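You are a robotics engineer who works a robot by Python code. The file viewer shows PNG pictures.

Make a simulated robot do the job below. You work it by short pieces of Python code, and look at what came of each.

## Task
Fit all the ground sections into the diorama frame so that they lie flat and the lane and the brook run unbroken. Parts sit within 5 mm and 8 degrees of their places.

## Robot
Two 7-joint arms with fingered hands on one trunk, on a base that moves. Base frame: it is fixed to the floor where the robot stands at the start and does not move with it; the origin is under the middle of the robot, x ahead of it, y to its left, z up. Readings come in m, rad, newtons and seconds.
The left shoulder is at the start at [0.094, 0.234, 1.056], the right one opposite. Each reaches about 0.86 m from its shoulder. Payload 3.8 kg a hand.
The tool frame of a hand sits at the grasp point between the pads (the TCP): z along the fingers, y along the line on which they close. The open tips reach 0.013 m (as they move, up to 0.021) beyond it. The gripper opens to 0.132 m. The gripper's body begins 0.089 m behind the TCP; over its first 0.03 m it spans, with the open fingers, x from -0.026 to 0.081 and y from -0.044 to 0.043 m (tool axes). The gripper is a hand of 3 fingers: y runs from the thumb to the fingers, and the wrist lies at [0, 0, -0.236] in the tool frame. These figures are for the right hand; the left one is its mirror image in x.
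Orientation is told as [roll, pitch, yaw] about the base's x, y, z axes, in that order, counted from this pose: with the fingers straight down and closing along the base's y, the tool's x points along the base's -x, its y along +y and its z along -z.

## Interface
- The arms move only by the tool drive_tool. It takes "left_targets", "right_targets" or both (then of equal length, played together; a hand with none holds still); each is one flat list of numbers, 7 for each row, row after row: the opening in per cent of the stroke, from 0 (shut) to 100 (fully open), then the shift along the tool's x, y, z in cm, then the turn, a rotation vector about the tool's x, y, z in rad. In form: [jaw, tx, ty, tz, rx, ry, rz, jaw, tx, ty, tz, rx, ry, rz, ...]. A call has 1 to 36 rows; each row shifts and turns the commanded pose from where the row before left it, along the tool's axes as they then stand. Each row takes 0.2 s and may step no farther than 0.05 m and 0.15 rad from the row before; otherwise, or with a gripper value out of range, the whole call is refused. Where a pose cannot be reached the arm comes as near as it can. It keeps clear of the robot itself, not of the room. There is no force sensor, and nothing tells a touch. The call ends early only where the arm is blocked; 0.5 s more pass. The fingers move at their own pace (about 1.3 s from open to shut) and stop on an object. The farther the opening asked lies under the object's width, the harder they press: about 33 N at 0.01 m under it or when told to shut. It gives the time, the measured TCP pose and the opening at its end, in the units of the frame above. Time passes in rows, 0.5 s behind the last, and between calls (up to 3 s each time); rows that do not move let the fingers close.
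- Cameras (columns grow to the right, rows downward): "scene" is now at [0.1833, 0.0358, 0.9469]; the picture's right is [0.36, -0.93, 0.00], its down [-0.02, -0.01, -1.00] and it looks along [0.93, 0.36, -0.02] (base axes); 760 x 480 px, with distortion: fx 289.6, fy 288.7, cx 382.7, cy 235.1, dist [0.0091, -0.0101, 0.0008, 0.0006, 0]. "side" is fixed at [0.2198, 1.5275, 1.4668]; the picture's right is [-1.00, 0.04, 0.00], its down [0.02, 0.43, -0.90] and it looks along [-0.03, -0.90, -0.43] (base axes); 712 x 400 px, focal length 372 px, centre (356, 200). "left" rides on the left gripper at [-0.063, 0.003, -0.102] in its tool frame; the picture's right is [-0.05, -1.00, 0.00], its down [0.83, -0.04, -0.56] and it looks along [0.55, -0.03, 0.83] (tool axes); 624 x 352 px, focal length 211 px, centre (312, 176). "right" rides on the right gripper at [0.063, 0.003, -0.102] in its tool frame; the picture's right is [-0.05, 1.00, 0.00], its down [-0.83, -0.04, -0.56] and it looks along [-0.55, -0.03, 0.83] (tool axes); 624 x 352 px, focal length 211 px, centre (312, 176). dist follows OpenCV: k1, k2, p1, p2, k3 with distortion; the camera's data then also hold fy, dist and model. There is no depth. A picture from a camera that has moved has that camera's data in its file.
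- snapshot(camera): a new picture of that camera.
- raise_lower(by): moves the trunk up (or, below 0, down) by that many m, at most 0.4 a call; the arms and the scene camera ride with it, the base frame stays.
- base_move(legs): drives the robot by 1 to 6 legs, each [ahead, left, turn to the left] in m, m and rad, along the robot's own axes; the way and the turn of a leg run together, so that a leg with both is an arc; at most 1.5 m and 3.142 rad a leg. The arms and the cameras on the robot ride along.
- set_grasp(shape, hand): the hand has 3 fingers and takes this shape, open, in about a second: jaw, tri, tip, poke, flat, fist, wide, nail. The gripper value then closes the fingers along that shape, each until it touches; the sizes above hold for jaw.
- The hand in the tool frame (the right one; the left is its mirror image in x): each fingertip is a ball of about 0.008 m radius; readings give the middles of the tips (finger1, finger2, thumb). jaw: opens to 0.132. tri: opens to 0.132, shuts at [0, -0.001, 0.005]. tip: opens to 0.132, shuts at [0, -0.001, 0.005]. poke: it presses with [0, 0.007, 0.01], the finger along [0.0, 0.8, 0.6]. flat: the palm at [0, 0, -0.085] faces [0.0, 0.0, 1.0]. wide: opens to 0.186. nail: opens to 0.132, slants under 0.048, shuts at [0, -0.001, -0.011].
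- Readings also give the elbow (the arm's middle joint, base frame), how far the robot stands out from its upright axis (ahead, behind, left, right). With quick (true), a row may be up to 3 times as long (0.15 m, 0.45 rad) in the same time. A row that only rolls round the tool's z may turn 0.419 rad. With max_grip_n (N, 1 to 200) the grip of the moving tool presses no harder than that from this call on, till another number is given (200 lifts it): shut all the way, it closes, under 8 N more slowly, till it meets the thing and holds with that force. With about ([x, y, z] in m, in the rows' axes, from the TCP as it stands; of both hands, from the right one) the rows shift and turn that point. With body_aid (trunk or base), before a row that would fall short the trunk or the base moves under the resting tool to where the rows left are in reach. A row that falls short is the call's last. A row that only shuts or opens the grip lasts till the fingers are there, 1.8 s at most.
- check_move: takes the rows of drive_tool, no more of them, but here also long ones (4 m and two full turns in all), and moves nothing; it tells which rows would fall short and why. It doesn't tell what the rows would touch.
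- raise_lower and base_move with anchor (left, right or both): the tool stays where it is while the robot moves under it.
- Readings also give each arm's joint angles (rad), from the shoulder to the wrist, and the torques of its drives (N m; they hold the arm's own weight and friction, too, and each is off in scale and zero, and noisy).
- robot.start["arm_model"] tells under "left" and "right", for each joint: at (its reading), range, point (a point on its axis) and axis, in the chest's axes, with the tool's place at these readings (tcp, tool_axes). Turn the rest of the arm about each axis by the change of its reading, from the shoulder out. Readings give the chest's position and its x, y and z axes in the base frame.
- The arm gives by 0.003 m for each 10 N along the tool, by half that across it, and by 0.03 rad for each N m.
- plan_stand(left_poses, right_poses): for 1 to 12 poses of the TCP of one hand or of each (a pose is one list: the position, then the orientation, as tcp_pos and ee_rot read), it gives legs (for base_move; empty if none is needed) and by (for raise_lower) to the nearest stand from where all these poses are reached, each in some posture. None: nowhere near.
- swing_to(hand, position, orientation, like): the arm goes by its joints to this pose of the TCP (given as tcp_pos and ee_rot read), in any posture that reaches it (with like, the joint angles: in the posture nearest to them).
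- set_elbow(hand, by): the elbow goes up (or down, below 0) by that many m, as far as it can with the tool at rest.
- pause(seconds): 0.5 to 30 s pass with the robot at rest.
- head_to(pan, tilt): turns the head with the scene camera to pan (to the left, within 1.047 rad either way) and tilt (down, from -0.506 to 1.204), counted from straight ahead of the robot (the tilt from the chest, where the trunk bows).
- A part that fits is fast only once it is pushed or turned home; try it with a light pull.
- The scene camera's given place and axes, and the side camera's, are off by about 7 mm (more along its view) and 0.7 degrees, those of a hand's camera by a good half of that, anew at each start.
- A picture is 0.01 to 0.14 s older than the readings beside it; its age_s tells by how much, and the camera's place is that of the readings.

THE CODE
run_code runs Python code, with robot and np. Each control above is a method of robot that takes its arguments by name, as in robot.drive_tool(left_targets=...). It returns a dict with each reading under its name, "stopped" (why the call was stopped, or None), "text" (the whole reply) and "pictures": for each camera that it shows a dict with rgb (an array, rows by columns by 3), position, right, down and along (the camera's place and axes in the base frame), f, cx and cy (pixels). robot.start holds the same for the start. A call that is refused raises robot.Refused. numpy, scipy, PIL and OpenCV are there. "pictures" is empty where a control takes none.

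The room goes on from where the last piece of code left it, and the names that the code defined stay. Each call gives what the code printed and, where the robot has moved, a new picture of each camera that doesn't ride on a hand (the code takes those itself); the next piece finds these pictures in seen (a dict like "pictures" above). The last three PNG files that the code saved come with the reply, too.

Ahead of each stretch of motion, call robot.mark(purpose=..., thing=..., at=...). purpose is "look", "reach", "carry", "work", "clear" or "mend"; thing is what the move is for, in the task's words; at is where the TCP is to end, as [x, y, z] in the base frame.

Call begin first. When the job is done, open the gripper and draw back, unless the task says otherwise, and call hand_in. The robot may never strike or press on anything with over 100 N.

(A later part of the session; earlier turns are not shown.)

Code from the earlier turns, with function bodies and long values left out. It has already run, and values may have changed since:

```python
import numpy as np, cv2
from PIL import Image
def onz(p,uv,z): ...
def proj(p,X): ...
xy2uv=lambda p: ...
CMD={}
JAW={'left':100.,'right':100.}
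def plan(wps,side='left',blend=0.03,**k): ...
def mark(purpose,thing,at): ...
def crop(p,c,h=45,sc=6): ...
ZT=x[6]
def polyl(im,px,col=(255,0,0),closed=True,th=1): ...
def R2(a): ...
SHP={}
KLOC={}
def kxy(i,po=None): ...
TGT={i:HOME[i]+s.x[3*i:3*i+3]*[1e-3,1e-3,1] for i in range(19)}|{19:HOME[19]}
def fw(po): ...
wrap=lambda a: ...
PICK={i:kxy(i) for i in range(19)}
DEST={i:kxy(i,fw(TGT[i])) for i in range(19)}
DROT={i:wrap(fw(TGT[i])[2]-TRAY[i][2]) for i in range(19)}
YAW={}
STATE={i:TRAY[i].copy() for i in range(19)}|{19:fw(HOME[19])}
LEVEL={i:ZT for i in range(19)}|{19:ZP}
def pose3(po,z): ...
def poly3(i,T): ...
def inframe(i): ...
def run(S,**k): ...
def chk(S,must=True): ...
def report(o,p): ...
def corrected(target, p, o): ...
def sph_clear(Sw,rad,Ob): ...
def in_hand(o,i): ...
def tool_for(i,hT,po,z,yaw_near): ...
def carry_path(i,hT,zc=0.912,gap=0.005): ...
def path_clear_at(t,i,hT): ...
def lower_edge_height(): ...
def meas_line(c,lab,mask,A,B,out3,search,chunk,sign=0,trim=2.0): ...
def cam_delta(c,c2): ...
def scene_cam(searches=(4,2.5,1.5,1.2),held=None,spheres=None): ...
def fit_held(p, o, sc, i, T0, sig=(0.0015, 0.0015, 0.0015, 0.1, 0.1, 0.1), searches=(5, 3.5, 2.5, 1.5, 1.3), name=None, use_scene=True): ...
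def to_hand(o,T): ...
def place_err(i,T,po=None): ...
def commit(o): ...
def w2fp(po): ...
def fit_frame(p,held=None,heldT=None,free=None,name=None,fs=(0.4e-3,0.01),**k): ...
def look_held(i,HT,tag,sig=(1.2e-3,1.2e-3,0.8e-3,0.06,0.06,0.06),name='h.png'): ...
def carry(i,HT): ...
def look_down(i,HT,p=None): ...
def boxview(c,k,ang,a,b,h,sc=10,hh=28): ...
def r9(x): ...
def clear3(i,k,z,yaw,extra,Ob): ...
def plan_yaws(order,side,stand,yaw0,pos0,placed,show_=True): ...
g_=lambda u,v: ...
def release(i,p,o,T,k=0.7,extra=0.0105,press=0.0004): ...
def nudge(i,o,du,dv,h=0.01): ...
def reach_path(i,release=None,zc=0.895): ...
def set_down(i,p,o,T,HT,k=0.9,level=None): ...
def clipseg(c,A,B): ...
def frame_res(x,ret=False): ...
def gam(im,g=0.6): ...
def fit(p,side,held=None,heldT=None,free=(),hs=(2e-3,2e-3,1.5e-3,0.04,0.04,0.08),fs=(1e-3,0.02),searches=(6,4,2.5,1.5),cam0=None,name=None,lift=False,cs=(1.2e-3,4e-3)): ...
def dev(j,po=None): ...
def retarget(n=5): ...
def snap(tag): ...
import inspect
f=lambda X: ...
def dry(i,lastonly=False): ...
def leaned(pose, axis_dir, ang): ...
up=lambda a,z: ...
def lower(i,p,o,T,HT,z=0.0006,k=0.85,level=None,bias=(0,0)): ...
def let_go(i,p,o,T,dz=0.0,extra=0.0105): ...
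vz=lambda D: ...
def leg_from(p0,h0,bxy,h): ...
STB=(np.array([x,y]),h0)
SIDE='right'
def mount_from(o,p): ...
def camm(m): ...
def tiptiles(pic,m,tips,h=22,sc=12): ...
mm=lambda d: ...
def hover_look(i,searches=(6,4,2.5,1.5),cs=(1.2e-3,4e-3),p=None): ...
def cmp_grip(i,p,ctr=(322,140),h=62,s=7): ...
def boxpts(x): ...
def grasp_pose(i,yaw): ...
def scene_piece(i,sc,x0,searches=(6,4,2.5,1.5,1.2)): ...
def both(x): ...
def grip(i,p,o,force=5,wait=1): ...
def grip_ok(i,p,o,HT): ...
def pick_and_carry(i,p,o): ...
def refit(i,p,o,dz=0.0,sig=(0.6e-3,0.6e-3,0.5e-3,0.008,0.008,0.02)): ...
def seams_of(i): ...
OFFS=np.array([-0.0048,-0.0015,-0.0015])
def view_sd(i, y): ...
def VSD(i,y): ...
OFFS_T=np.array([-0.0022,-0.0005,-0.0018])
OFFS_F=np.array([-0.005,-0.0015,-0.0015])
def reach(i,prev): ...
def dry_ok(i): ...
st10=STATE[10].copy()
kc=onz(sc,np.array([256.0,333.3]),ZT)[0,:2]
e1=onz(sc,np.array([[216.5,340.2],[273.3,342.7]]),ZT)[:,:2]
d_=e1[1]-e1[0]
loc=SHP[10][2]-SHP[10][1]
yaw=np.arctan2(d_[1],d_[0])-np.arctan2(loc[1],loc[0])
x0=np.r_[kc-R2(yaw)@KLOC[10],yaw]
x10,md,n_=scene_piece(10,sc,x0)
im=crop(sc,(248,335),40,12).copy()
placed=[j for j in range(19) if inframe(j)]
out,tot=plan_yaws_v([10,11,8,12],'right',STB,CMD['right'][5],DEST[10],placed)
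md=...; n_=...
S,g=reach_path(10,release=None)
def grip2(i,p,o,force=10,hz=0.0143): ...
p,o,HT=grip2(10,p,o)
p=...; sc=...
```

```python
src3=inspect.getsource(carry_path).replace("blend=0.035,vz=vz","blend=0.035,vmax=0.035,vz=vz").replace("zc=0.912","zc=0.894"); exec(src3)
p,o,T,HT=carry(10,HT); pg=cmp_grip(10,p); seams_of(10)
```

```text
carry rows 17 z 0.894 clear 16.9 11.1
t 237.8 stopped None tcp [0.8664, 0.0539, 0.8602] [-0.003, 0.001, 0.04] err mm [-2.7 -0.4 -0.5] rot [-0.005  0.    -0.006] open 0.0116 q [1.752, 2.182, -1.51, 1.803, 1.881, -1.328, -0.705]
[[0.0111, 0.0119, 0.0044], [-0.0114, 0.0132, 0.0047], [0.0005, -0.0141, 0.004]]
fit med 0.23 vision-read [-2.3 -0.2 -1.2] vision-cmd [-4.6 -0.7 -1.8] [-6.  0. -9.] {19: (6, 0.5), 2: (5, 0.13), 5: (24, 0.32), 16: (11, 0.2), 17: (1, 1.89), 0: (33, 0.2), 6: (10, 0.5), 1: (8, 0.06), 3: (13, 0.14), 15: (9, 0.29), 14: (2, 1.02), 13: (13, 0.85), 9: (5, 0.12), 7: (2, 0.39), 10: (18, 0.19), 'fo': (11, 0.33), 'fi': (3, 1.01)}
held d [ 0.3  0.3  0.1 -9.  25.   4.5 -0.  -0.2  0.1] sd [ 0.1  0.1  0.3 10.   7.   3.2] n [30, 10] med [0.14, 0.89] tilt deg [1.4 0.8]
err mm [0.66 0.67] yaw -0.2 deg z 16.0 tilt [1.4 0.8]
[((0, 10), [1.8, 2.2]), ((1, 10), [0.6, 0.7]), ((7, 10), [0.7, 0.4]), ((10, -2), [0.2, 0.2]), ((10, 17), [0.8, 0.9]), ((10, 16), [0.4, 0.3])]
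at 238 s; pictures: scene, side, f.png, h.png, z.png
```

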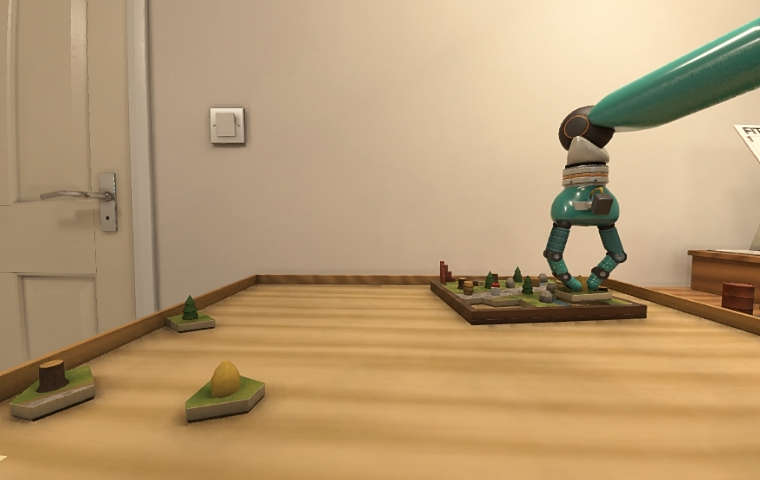

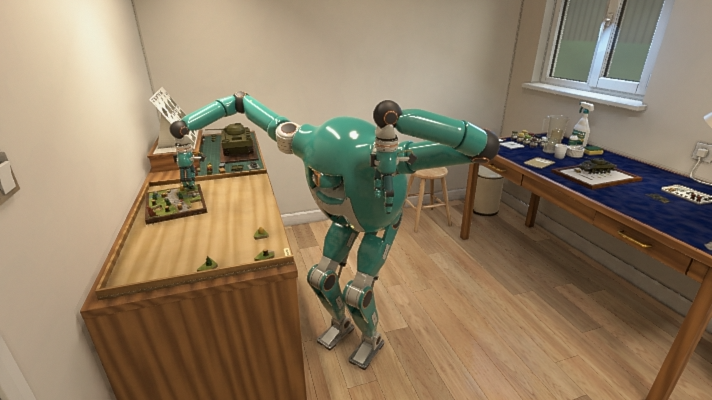

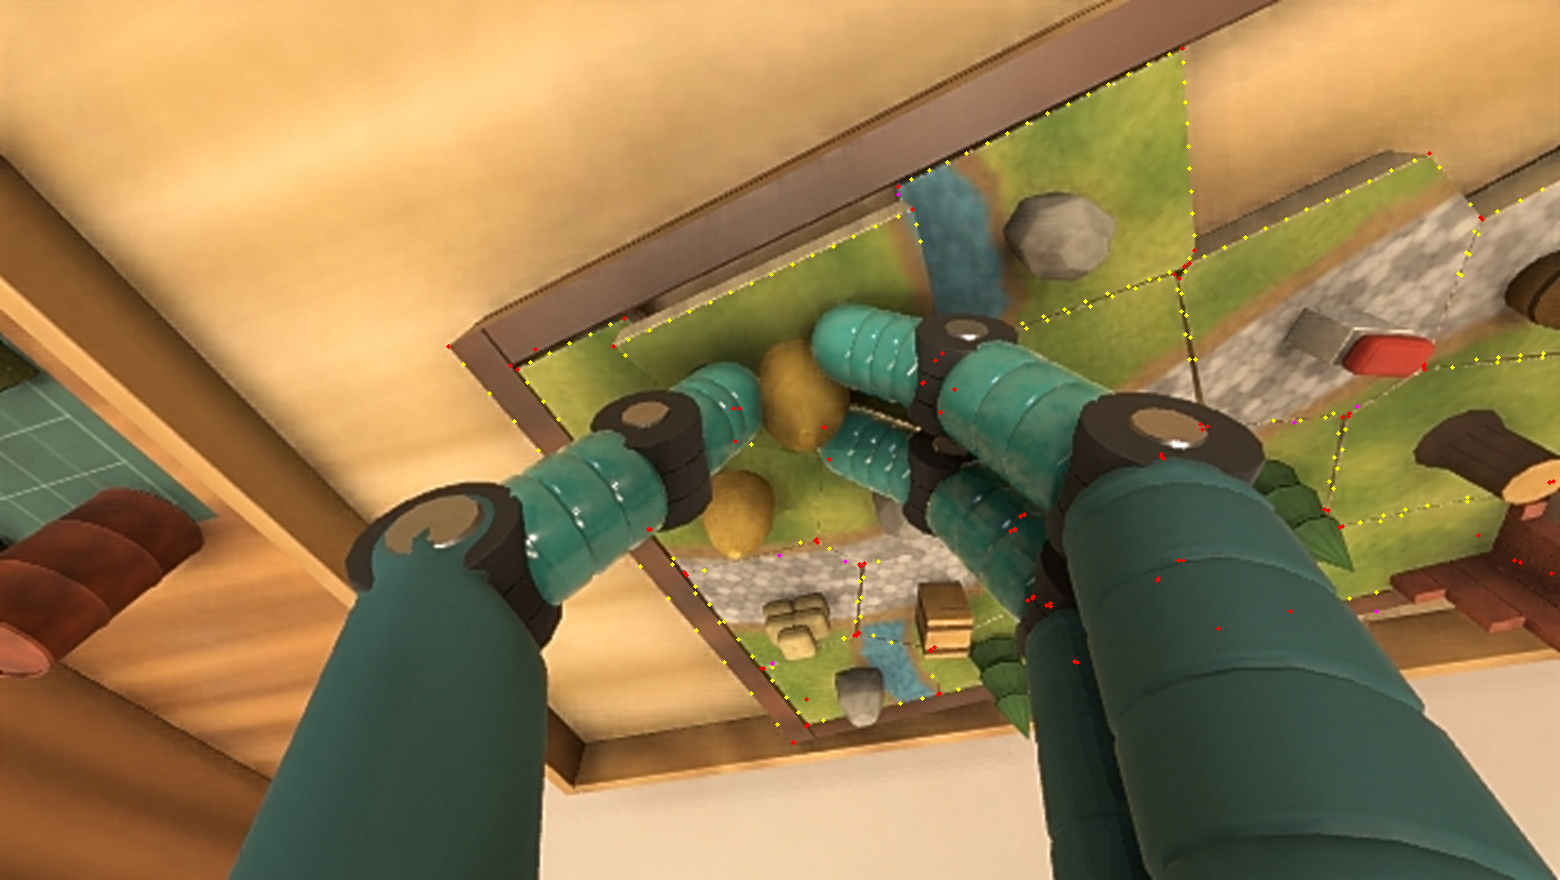

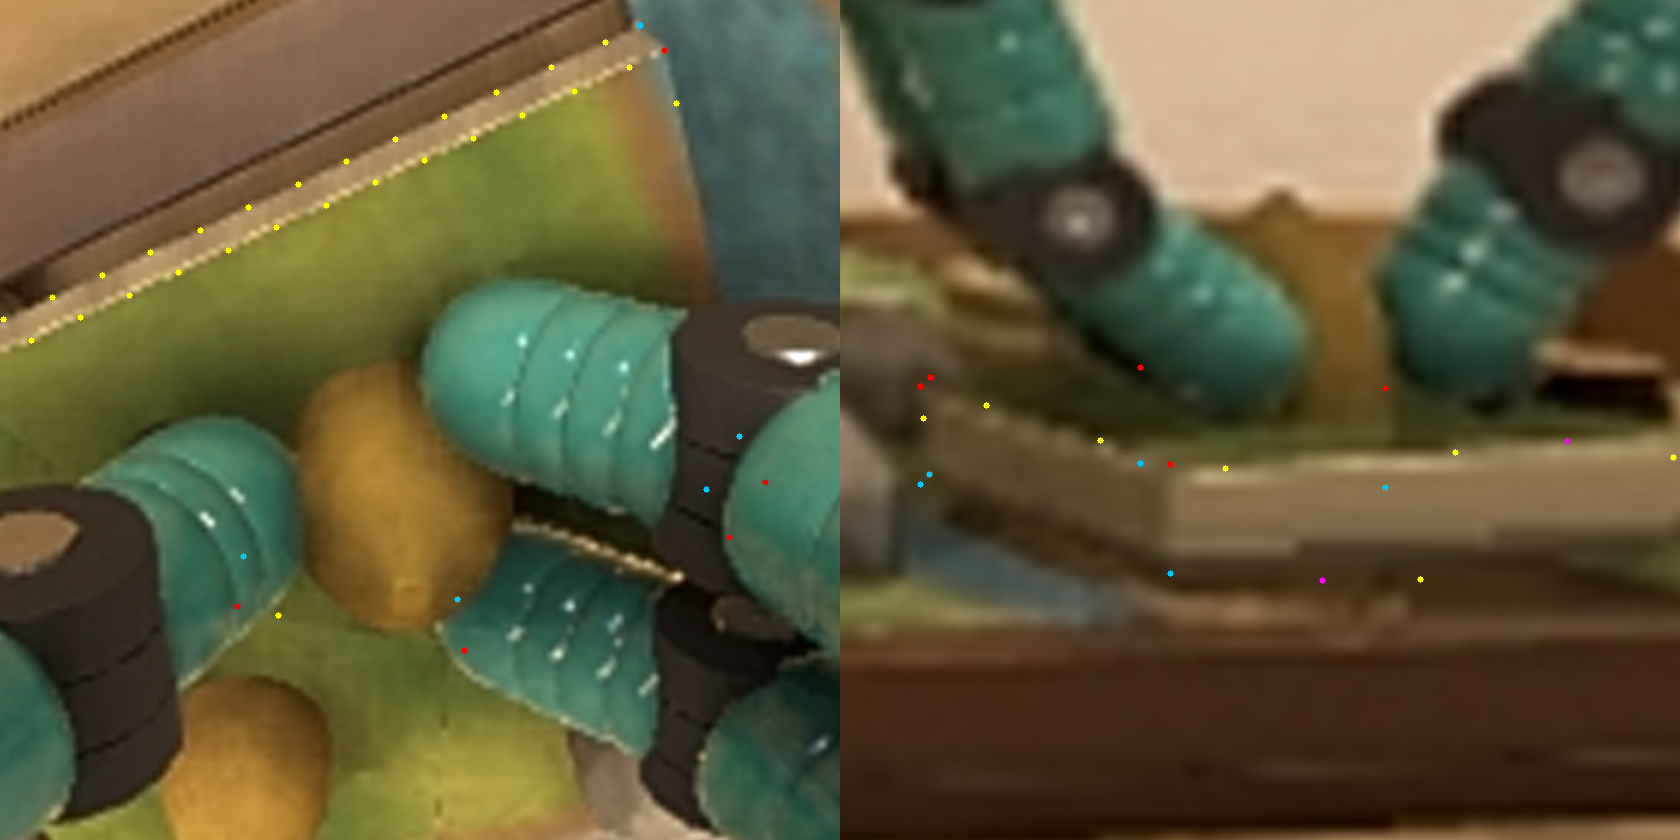

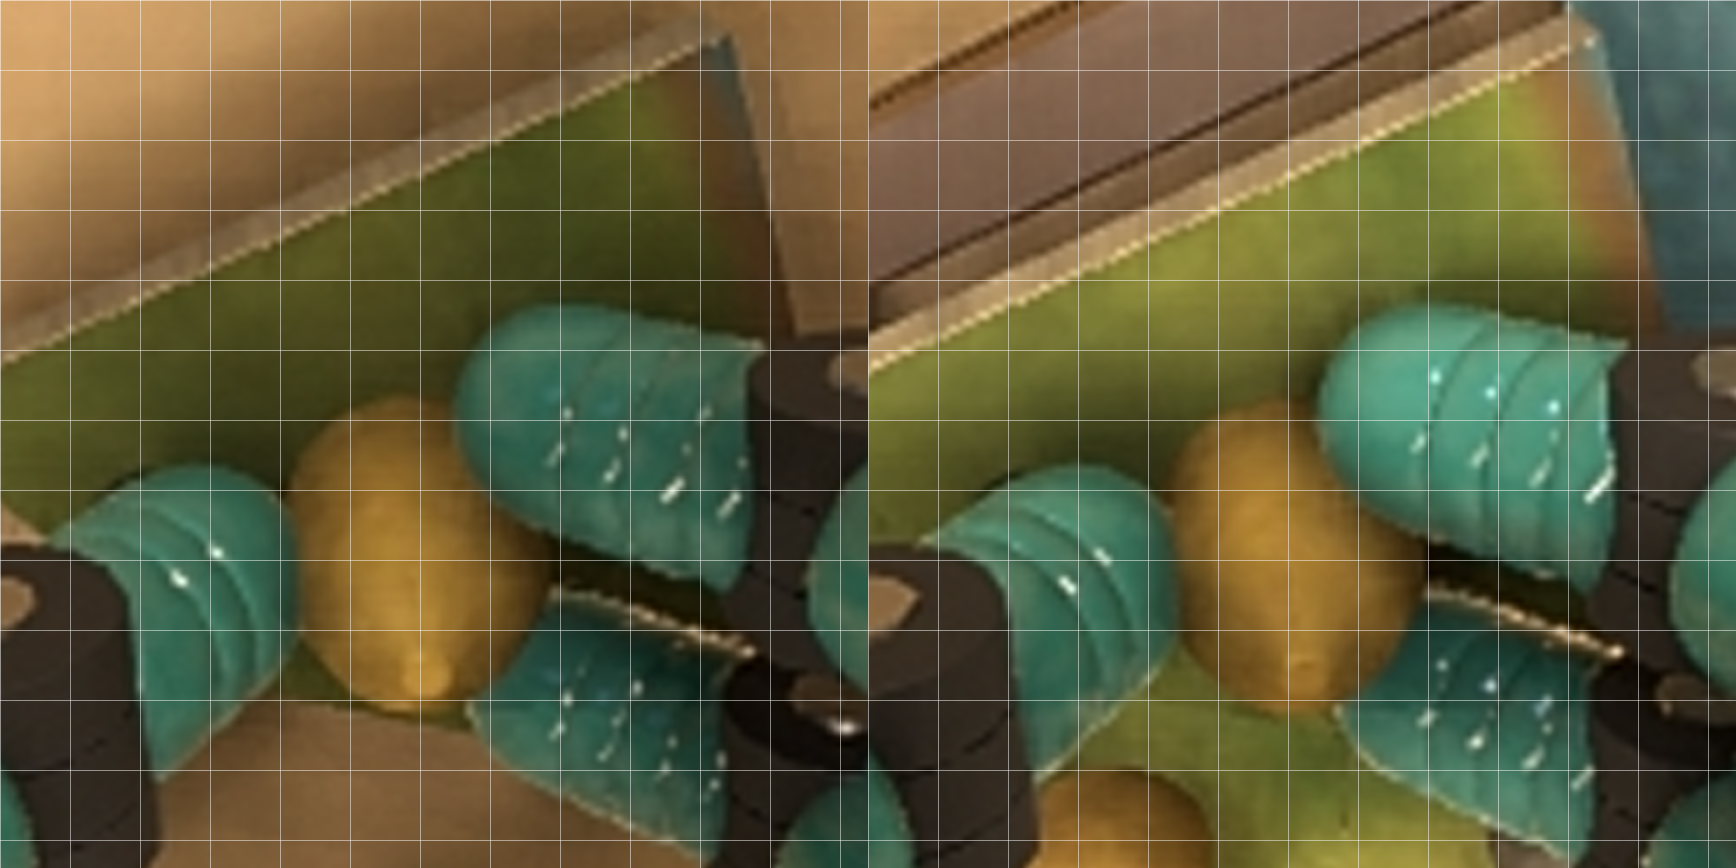

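```python
T,HT=refit(10,p,o,sig=(0.6e-3,0.6e-3,0.4e-3,0.008,0.005,0.02))
p,o,T,ok_=set_down(10,p,o,T,HT,level=False); print(dev(10))
```

```text
as gripped err mm [0.69 0.5 ] yaw -0.5 deg z 15.9 tilt [0.  0.3]
held d [ 0.2  0.3  0.2 -8.6  9.4  3.1  0.1 -0.1  0.3] sd [0.1 0.1 0.2 6.1 4.1 2.1] n [31, 9] med [0.48, 0.57] tilt deg [0.5 0.8]
err mm [0.78 0.67] yaw -0.3 deg z 16.1 tilt [0.5 0.8]
tightest seams [((6, 12), [-0.1, 0.3]), ((2, 11), [-0.0, 0.3]), ((11, -1), [0.0, 0.3]), ((12, -2), [0.0, 0.2]), ((8, -2), [0.1, 0.5])]
t 239.0 stopped None tcp [0.8666, 0.0532, 0.845] [-0.005, 0.003, 0.048] err mm [-2.1 -0.4  0.3] rot [-0.007  0.002 -0.004] open 0.0116 q [1.733, 2.173, -1.538, 1.813, 1.874, -1.276, -0.71]
[[0.0111, 0.0119, 0.0044], [-0.0114, 0.0132, 0.0047], [0.0005, -0.0141, 0.004]]
fit med 0.19 vision-read [-2.7 -0.7 -1.2] vision-cmd [-5.1 -0.8 -1. ] [-6.  1. -7.] {19: (3, 0.6), 2: (5, 0.14), 5: (24, 0.3), 16: (10, 0.17), 17: (1, 0.9), 0: (37, 0.13), 6: (1, 0.03), 1: (12, 0.05), 3: (14, 0.13), 15: (9, 0.06), 14: (2, 0.86), 13: (9, 0.55), 9: (6, 0.13), 7: (7, 0.42), 10: (20, 0.09), 'fo': (12, 0.28), 'fi': (3, 0.98)}
in hand [ 0.4 -0.1  0.1 -1.8 -1.7  1.3] err mm [-0.81  0.29] yaw 0.0 deg z 0.8 tilt [0.5 0.7] others {2: [-0.0, -0.2, -1.9], 15: [0.2, 0.0, -0.7], 13: [-0.3, -0.2, 4.0], 7: [-0.2, -0.2, 7.7]}
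t 240.3 stopped None tcp [0.8651, 0.0533, 0.8437] [-0.005, 0.003, 0.048] err mm [-4.2 -0.4  0.2] rot [-0.007  0.002 -0.004] open 0.0212 q [1.731, 2.173, -1.539, 1.813, 1.874, -1.274, -0.71]
[[0.0118, 0.0187, 0.005], [-0.0119, 0.0187, 0.0052], [-0.0003, -0.0184, 0.004]]
fit med 0.19 vision-read [-1.4 -0.  -1.4] vision-cmd [-5.6 -0.9 -0.9] [-5.  1. -7.] {19: (1, 0.63), 2: (5, 0.15), 5: (24, 0.4), 16: (8, 0.08), 17: (3, 0.36), 0: (36, 0.28), 6: (5, 0.24), 1: (13, 0.19), 3: (11, 0.11), 15: (8, 0.12), 14: (2, 0.69), 13: (7, 0.27), 9: (6, 0.22), 7: (8, 0.36), 10: (22, 0.07), 'fo': (24, 0.14), 'fi': (4, 0.81)}
rest err mm [-0.61  0.18] yaw -0.2 deg z 0.0 tilt [0. 0.]
tightest seams [((6, 12), [-0.0, 0.3]), ((2, 11), [0.0, 0.3]), ((11, -1), [0.1, 0.3]), ((12, -2), [0.1, 0.2]), ((8, -2), [0.2, 0.6])]
[-0.6, -0.5, -0.2]
at 240 s; pictures: scene, side, h.png, f.png, r.png
```

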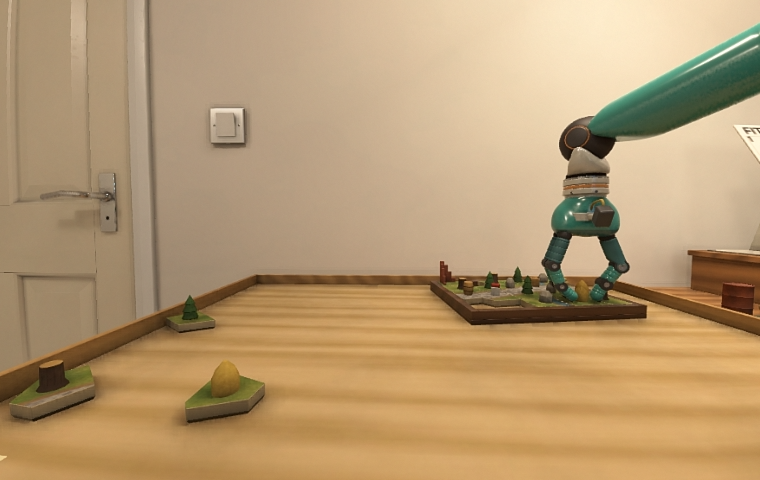

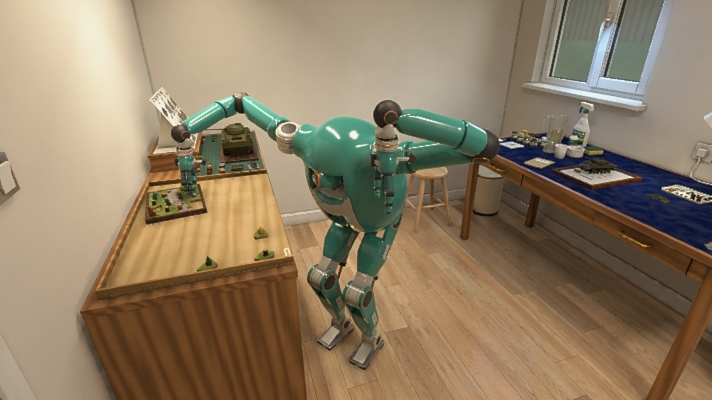

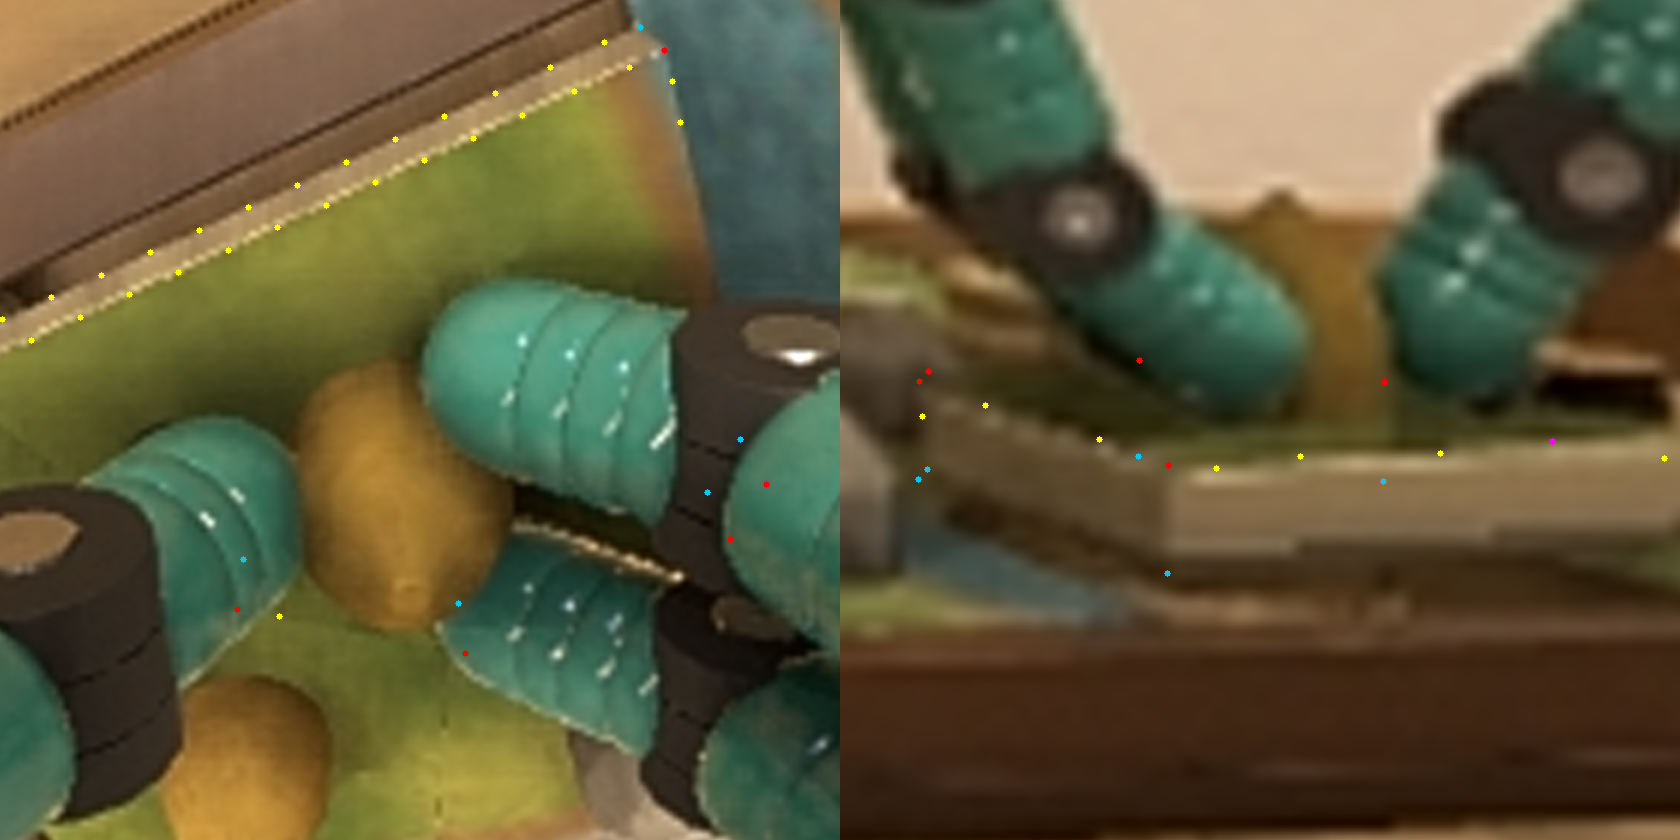

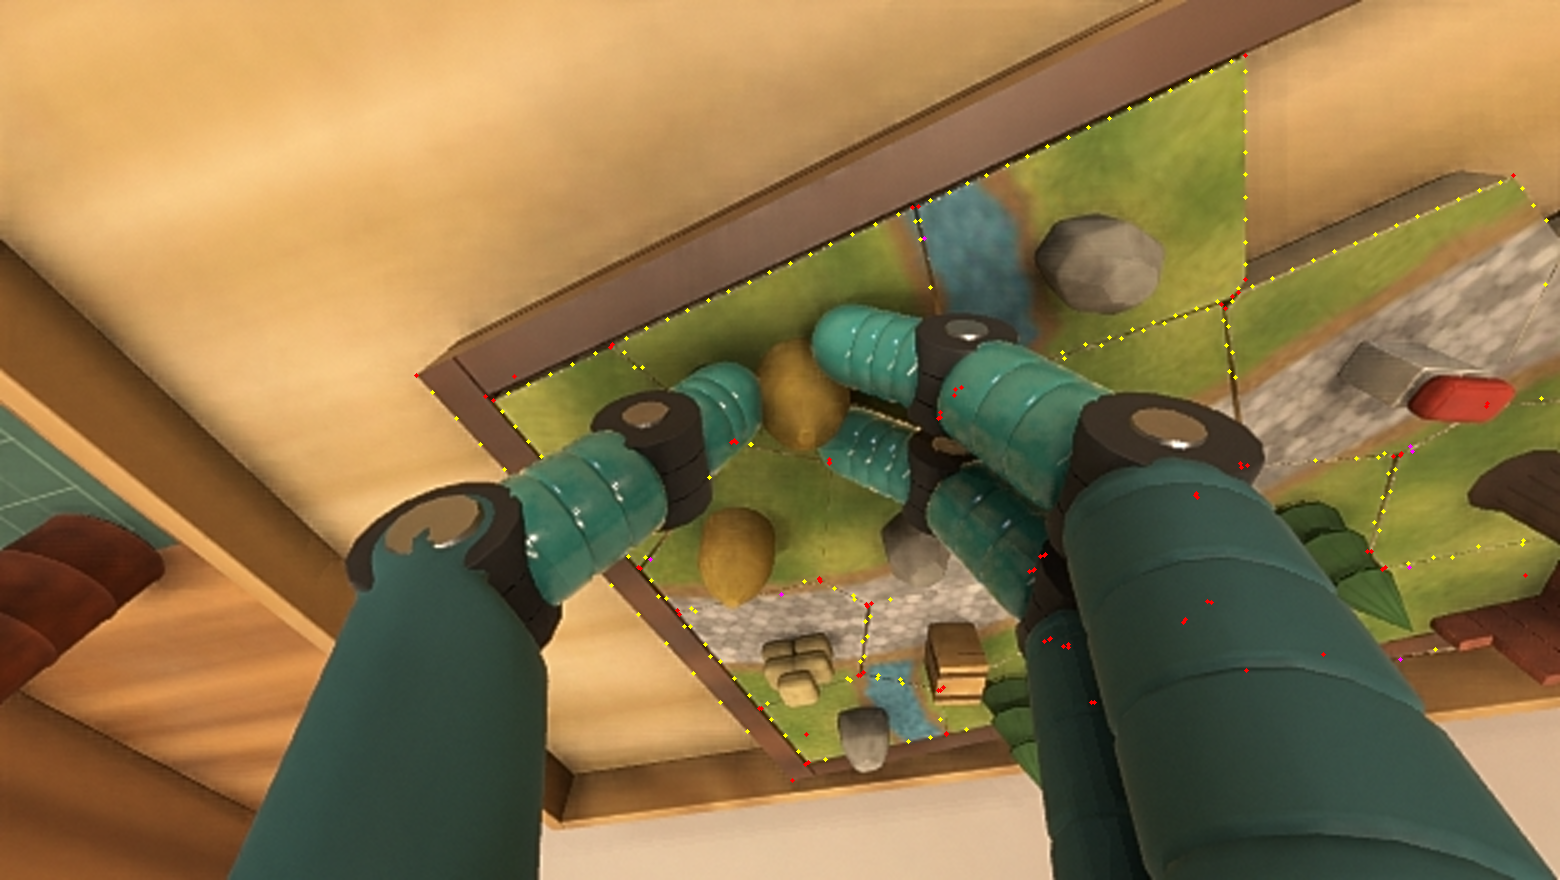

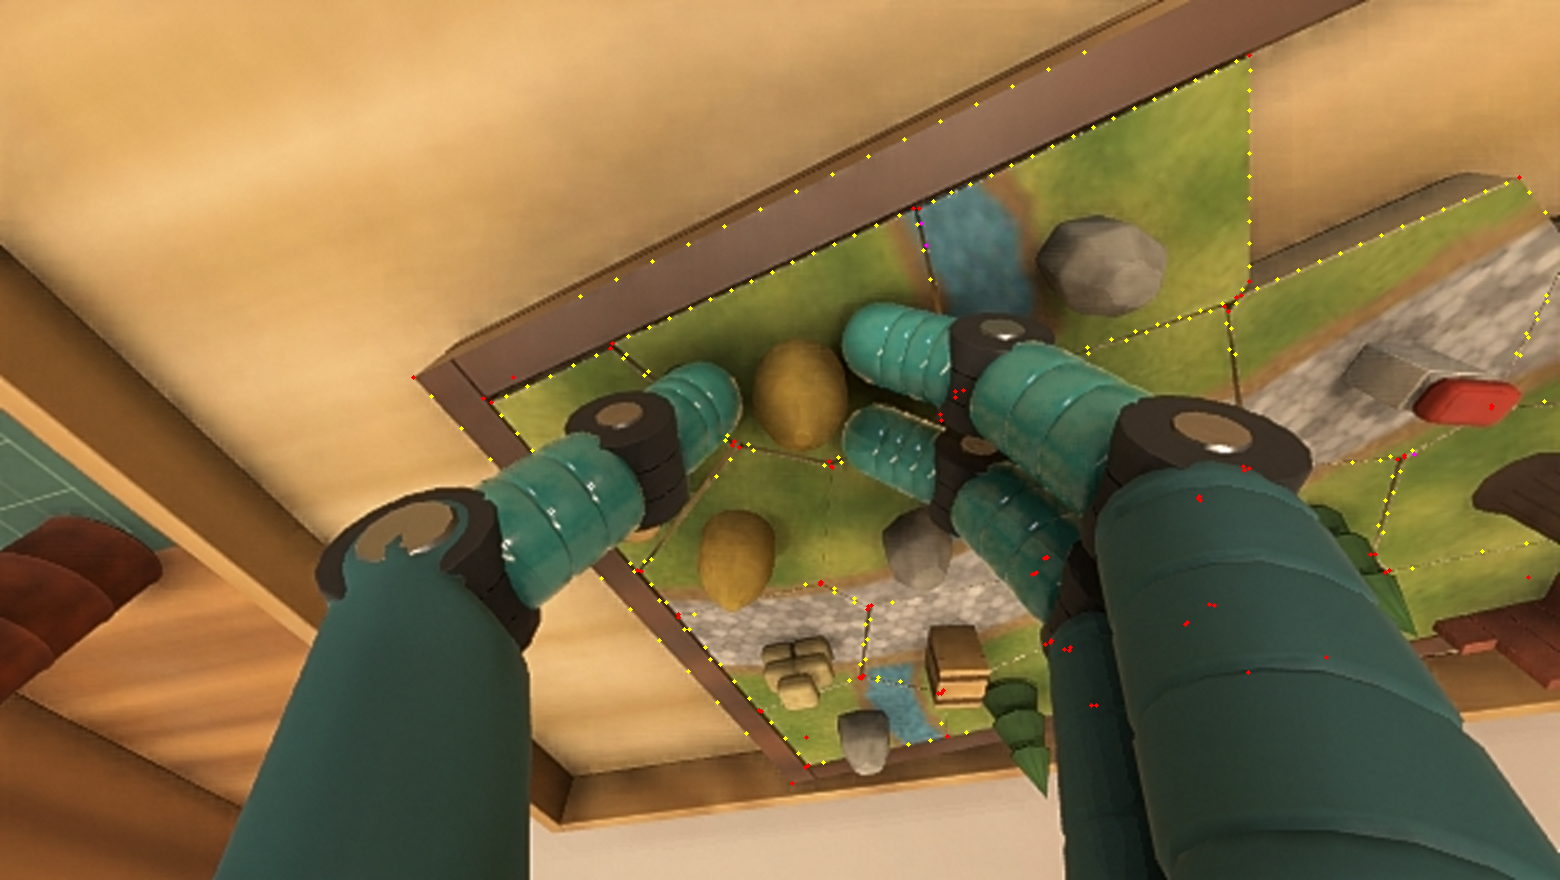

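```python
assert dry_ok(11)
i=11; p,o=reach(11,10)
```

```text
11 every row is in reach
reach rows 15 z 0.895 clear 8.9
t 243.8 stopped None tcp [0.5089, 0.3992, 0.8699] [-0.002, 0.003, 0.04] err mm [-2.8  1.6  0.8] rot [-0.002  0.003 -0.006] open 0.0322 q [2.059, 1.002, -1.281, 2.098, 1.728, -1.557, 0.86]
fit med 0.39 vision-read [-0.1 -1.3 -1.4] vision-cmd [-2.4  0.2 -0.3] [ -1.   3. -10.] {11: (21, 0.39), 12: (29, 0.37), 'fo': (7, 0.37), 'fi': (4, 1.92)}
section off by [ 0.1 -0.3  5.4]
at 244 s; pictures: scene, side, f.png, k.png
```

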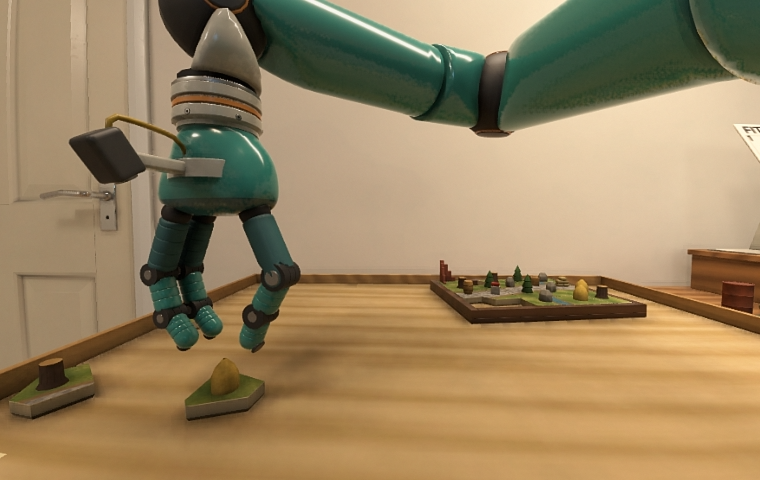

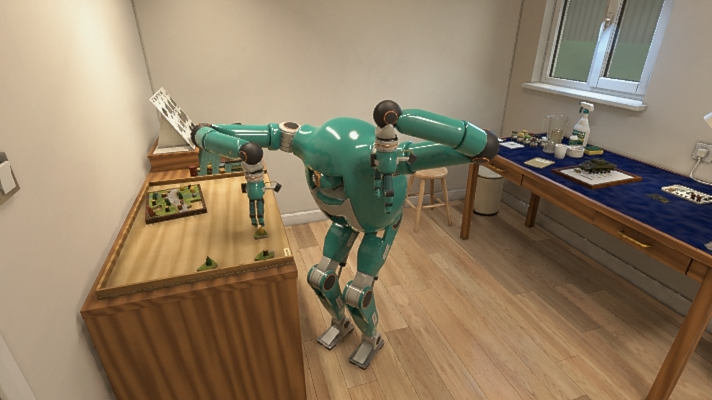

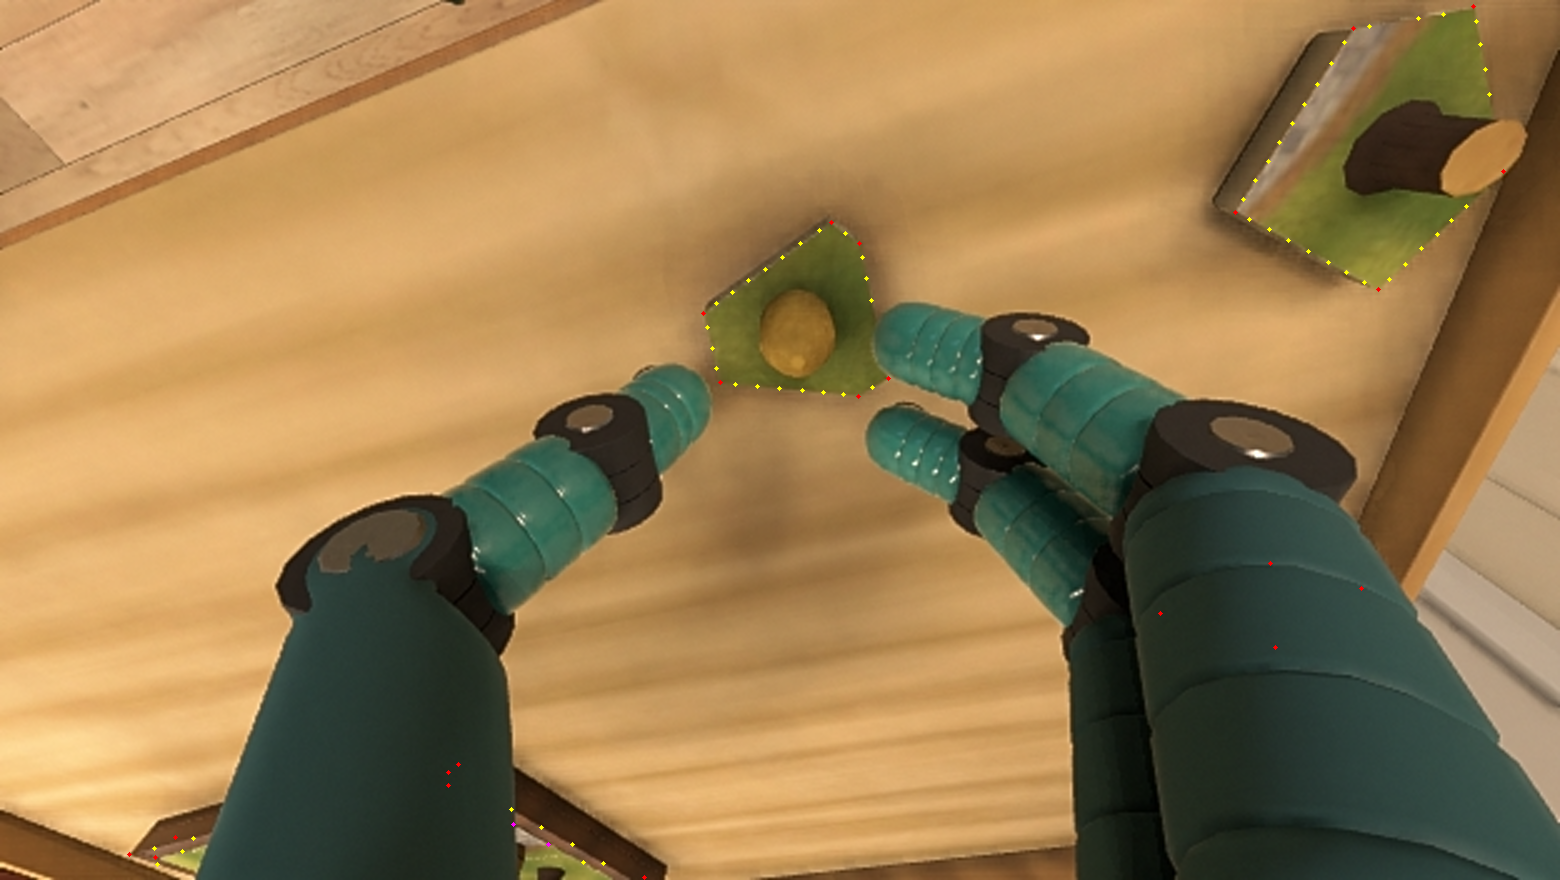

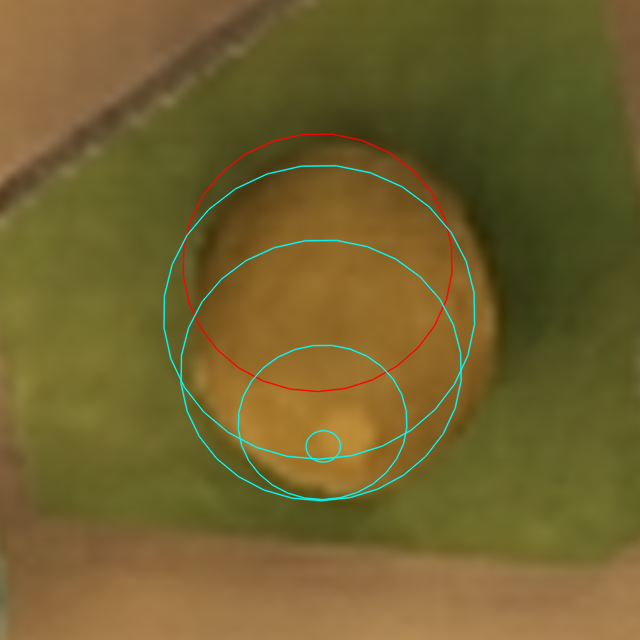

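```python
nudge(11,o,24,4)
def pick_and_carry2(i,p,o,hz=0.0146,force=10):
    p,o,HT=grip2(i,p,o,force,hz)
    if not grip_ok(i,p,o,HT):
        Image.fromarray(crop(p,(322,140),62,7)).save('z.png'); print('CHECK THE GRIP'); return p,o,None,HT
    res=carry(i,HT); cmp_grip(i,res[0]); seams_of(i); return res
p,o,T,HT=pick_and_carry2(11,p,o,hz=0.0144)
```

```text
handle shift [0.3 1.6]
t 244.9 stopped None tcp [0.5099, 0.3971, 0.8376] [-0.001, 0.001, 0.048] err mm [-2.4 -1.   0.7] rot [-0.002  0.004 -0.008] open 0.0322 q [1.997, 0.99, -1.314, 2.11, 1.648, -1.517, 0.857]
fit med 0.31 vision-read [ 0.5 -0.  -1.1] vision-cmd [-1.8 -0.2 -0.6] [-5.  2. -9.] {11: (16, 0.13), 12: (23, 0.43)}
height by vision 15.1 by reading 15.2
xy off [0.3 0.8]
t 246.5 stopped None tcp [0.51, 0.3986, 0.836] [-0.001, 0.001, 0.046] err mm [-2.3  0.5 -0.2] rot [-0.002  0.004 -0.01 ] open 0.0117 q [1.997, 0.99, -1.314, 2.11, 1.646, -1.515, 0.857]
[[0.0112, 0.0135, 0.0048], [-0.012, 0.0133, 0.0048], [0.0002, -0.0133, 0.0046]]
fit med 0.31 vision-read [ 0.5 -0.9 -0.3] vision-cmd [-1.5 -0.  -0.5] [ -4.   1. -10.] {8: (3, 0.21), 11: (13, 0.18), 12: (22, 0.38)}
moved [-0.  -0.1  9.4] handle in tool [-0.   2.5 14.4]
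span 26.7 expected 30.2 thumb gap -1.7
carry rows 18 z 0.894 clear 13.2 6.0
t 250.6 stopped None tcp [0.9566, 0.2062, 0.8627] [-0.002, -0.002, 1.888] err mm [-1.7 -1.7  1.4] rot [ 0.     0.001 -0.004] open 0.0117 q [1.707, 1.623, -1.222, 1.211, 1.754, -1.545, -2.536]
[[0.0112, 0.0135, 0.0048], [-0.012, 0.0133, 0.0048], [0.0002, -0.0133, 0.0046]]
fit med 0.31 vision-read [-1.9 -0.5 -1.8] vision-cmd [-4.1 -2.  -0.8] [  0.   5. -10.] {4: (29, 0.22), 19: (2, 0.92), 2: (16, 0.15), 5: (23, 0.16), 16: (26, 0.49), 0: (15, 0.41), 14: (14, 0.19), 18: (27, 0.28), 13: (2, 0.08), 11: (11, 0.57), 'fo': (23, 0.2), 'fi': (20, 0.45), 'fb': (9, 0.94)}
held d [-0.1 -0.   0.2  0.1 -8.6 21.9  0.  -0.1  0.1] sd [ 0.2  0.2  0.5 16.8 16.   6.9] n [19, 2] med [0.61, 0.8] tilt deg [-0.2 -0. ]
err mm [ 0.49 -0.77] yaw 0.7 deg z 17.1 tilt [-0.2 -0. ]
[((2, 11), [0.0, 0.3]), ((4, 11), [1.1, 1.0]), ((11, -1), [0.1, 0.3]), ((11, 19), [0.4, 0.8]), ((11, 13), [1.6, 1.6]), ((11, 18), [1.0, 0.7])]
at 251 s; pictures: scene, side, f.png, h.png, z.png
```

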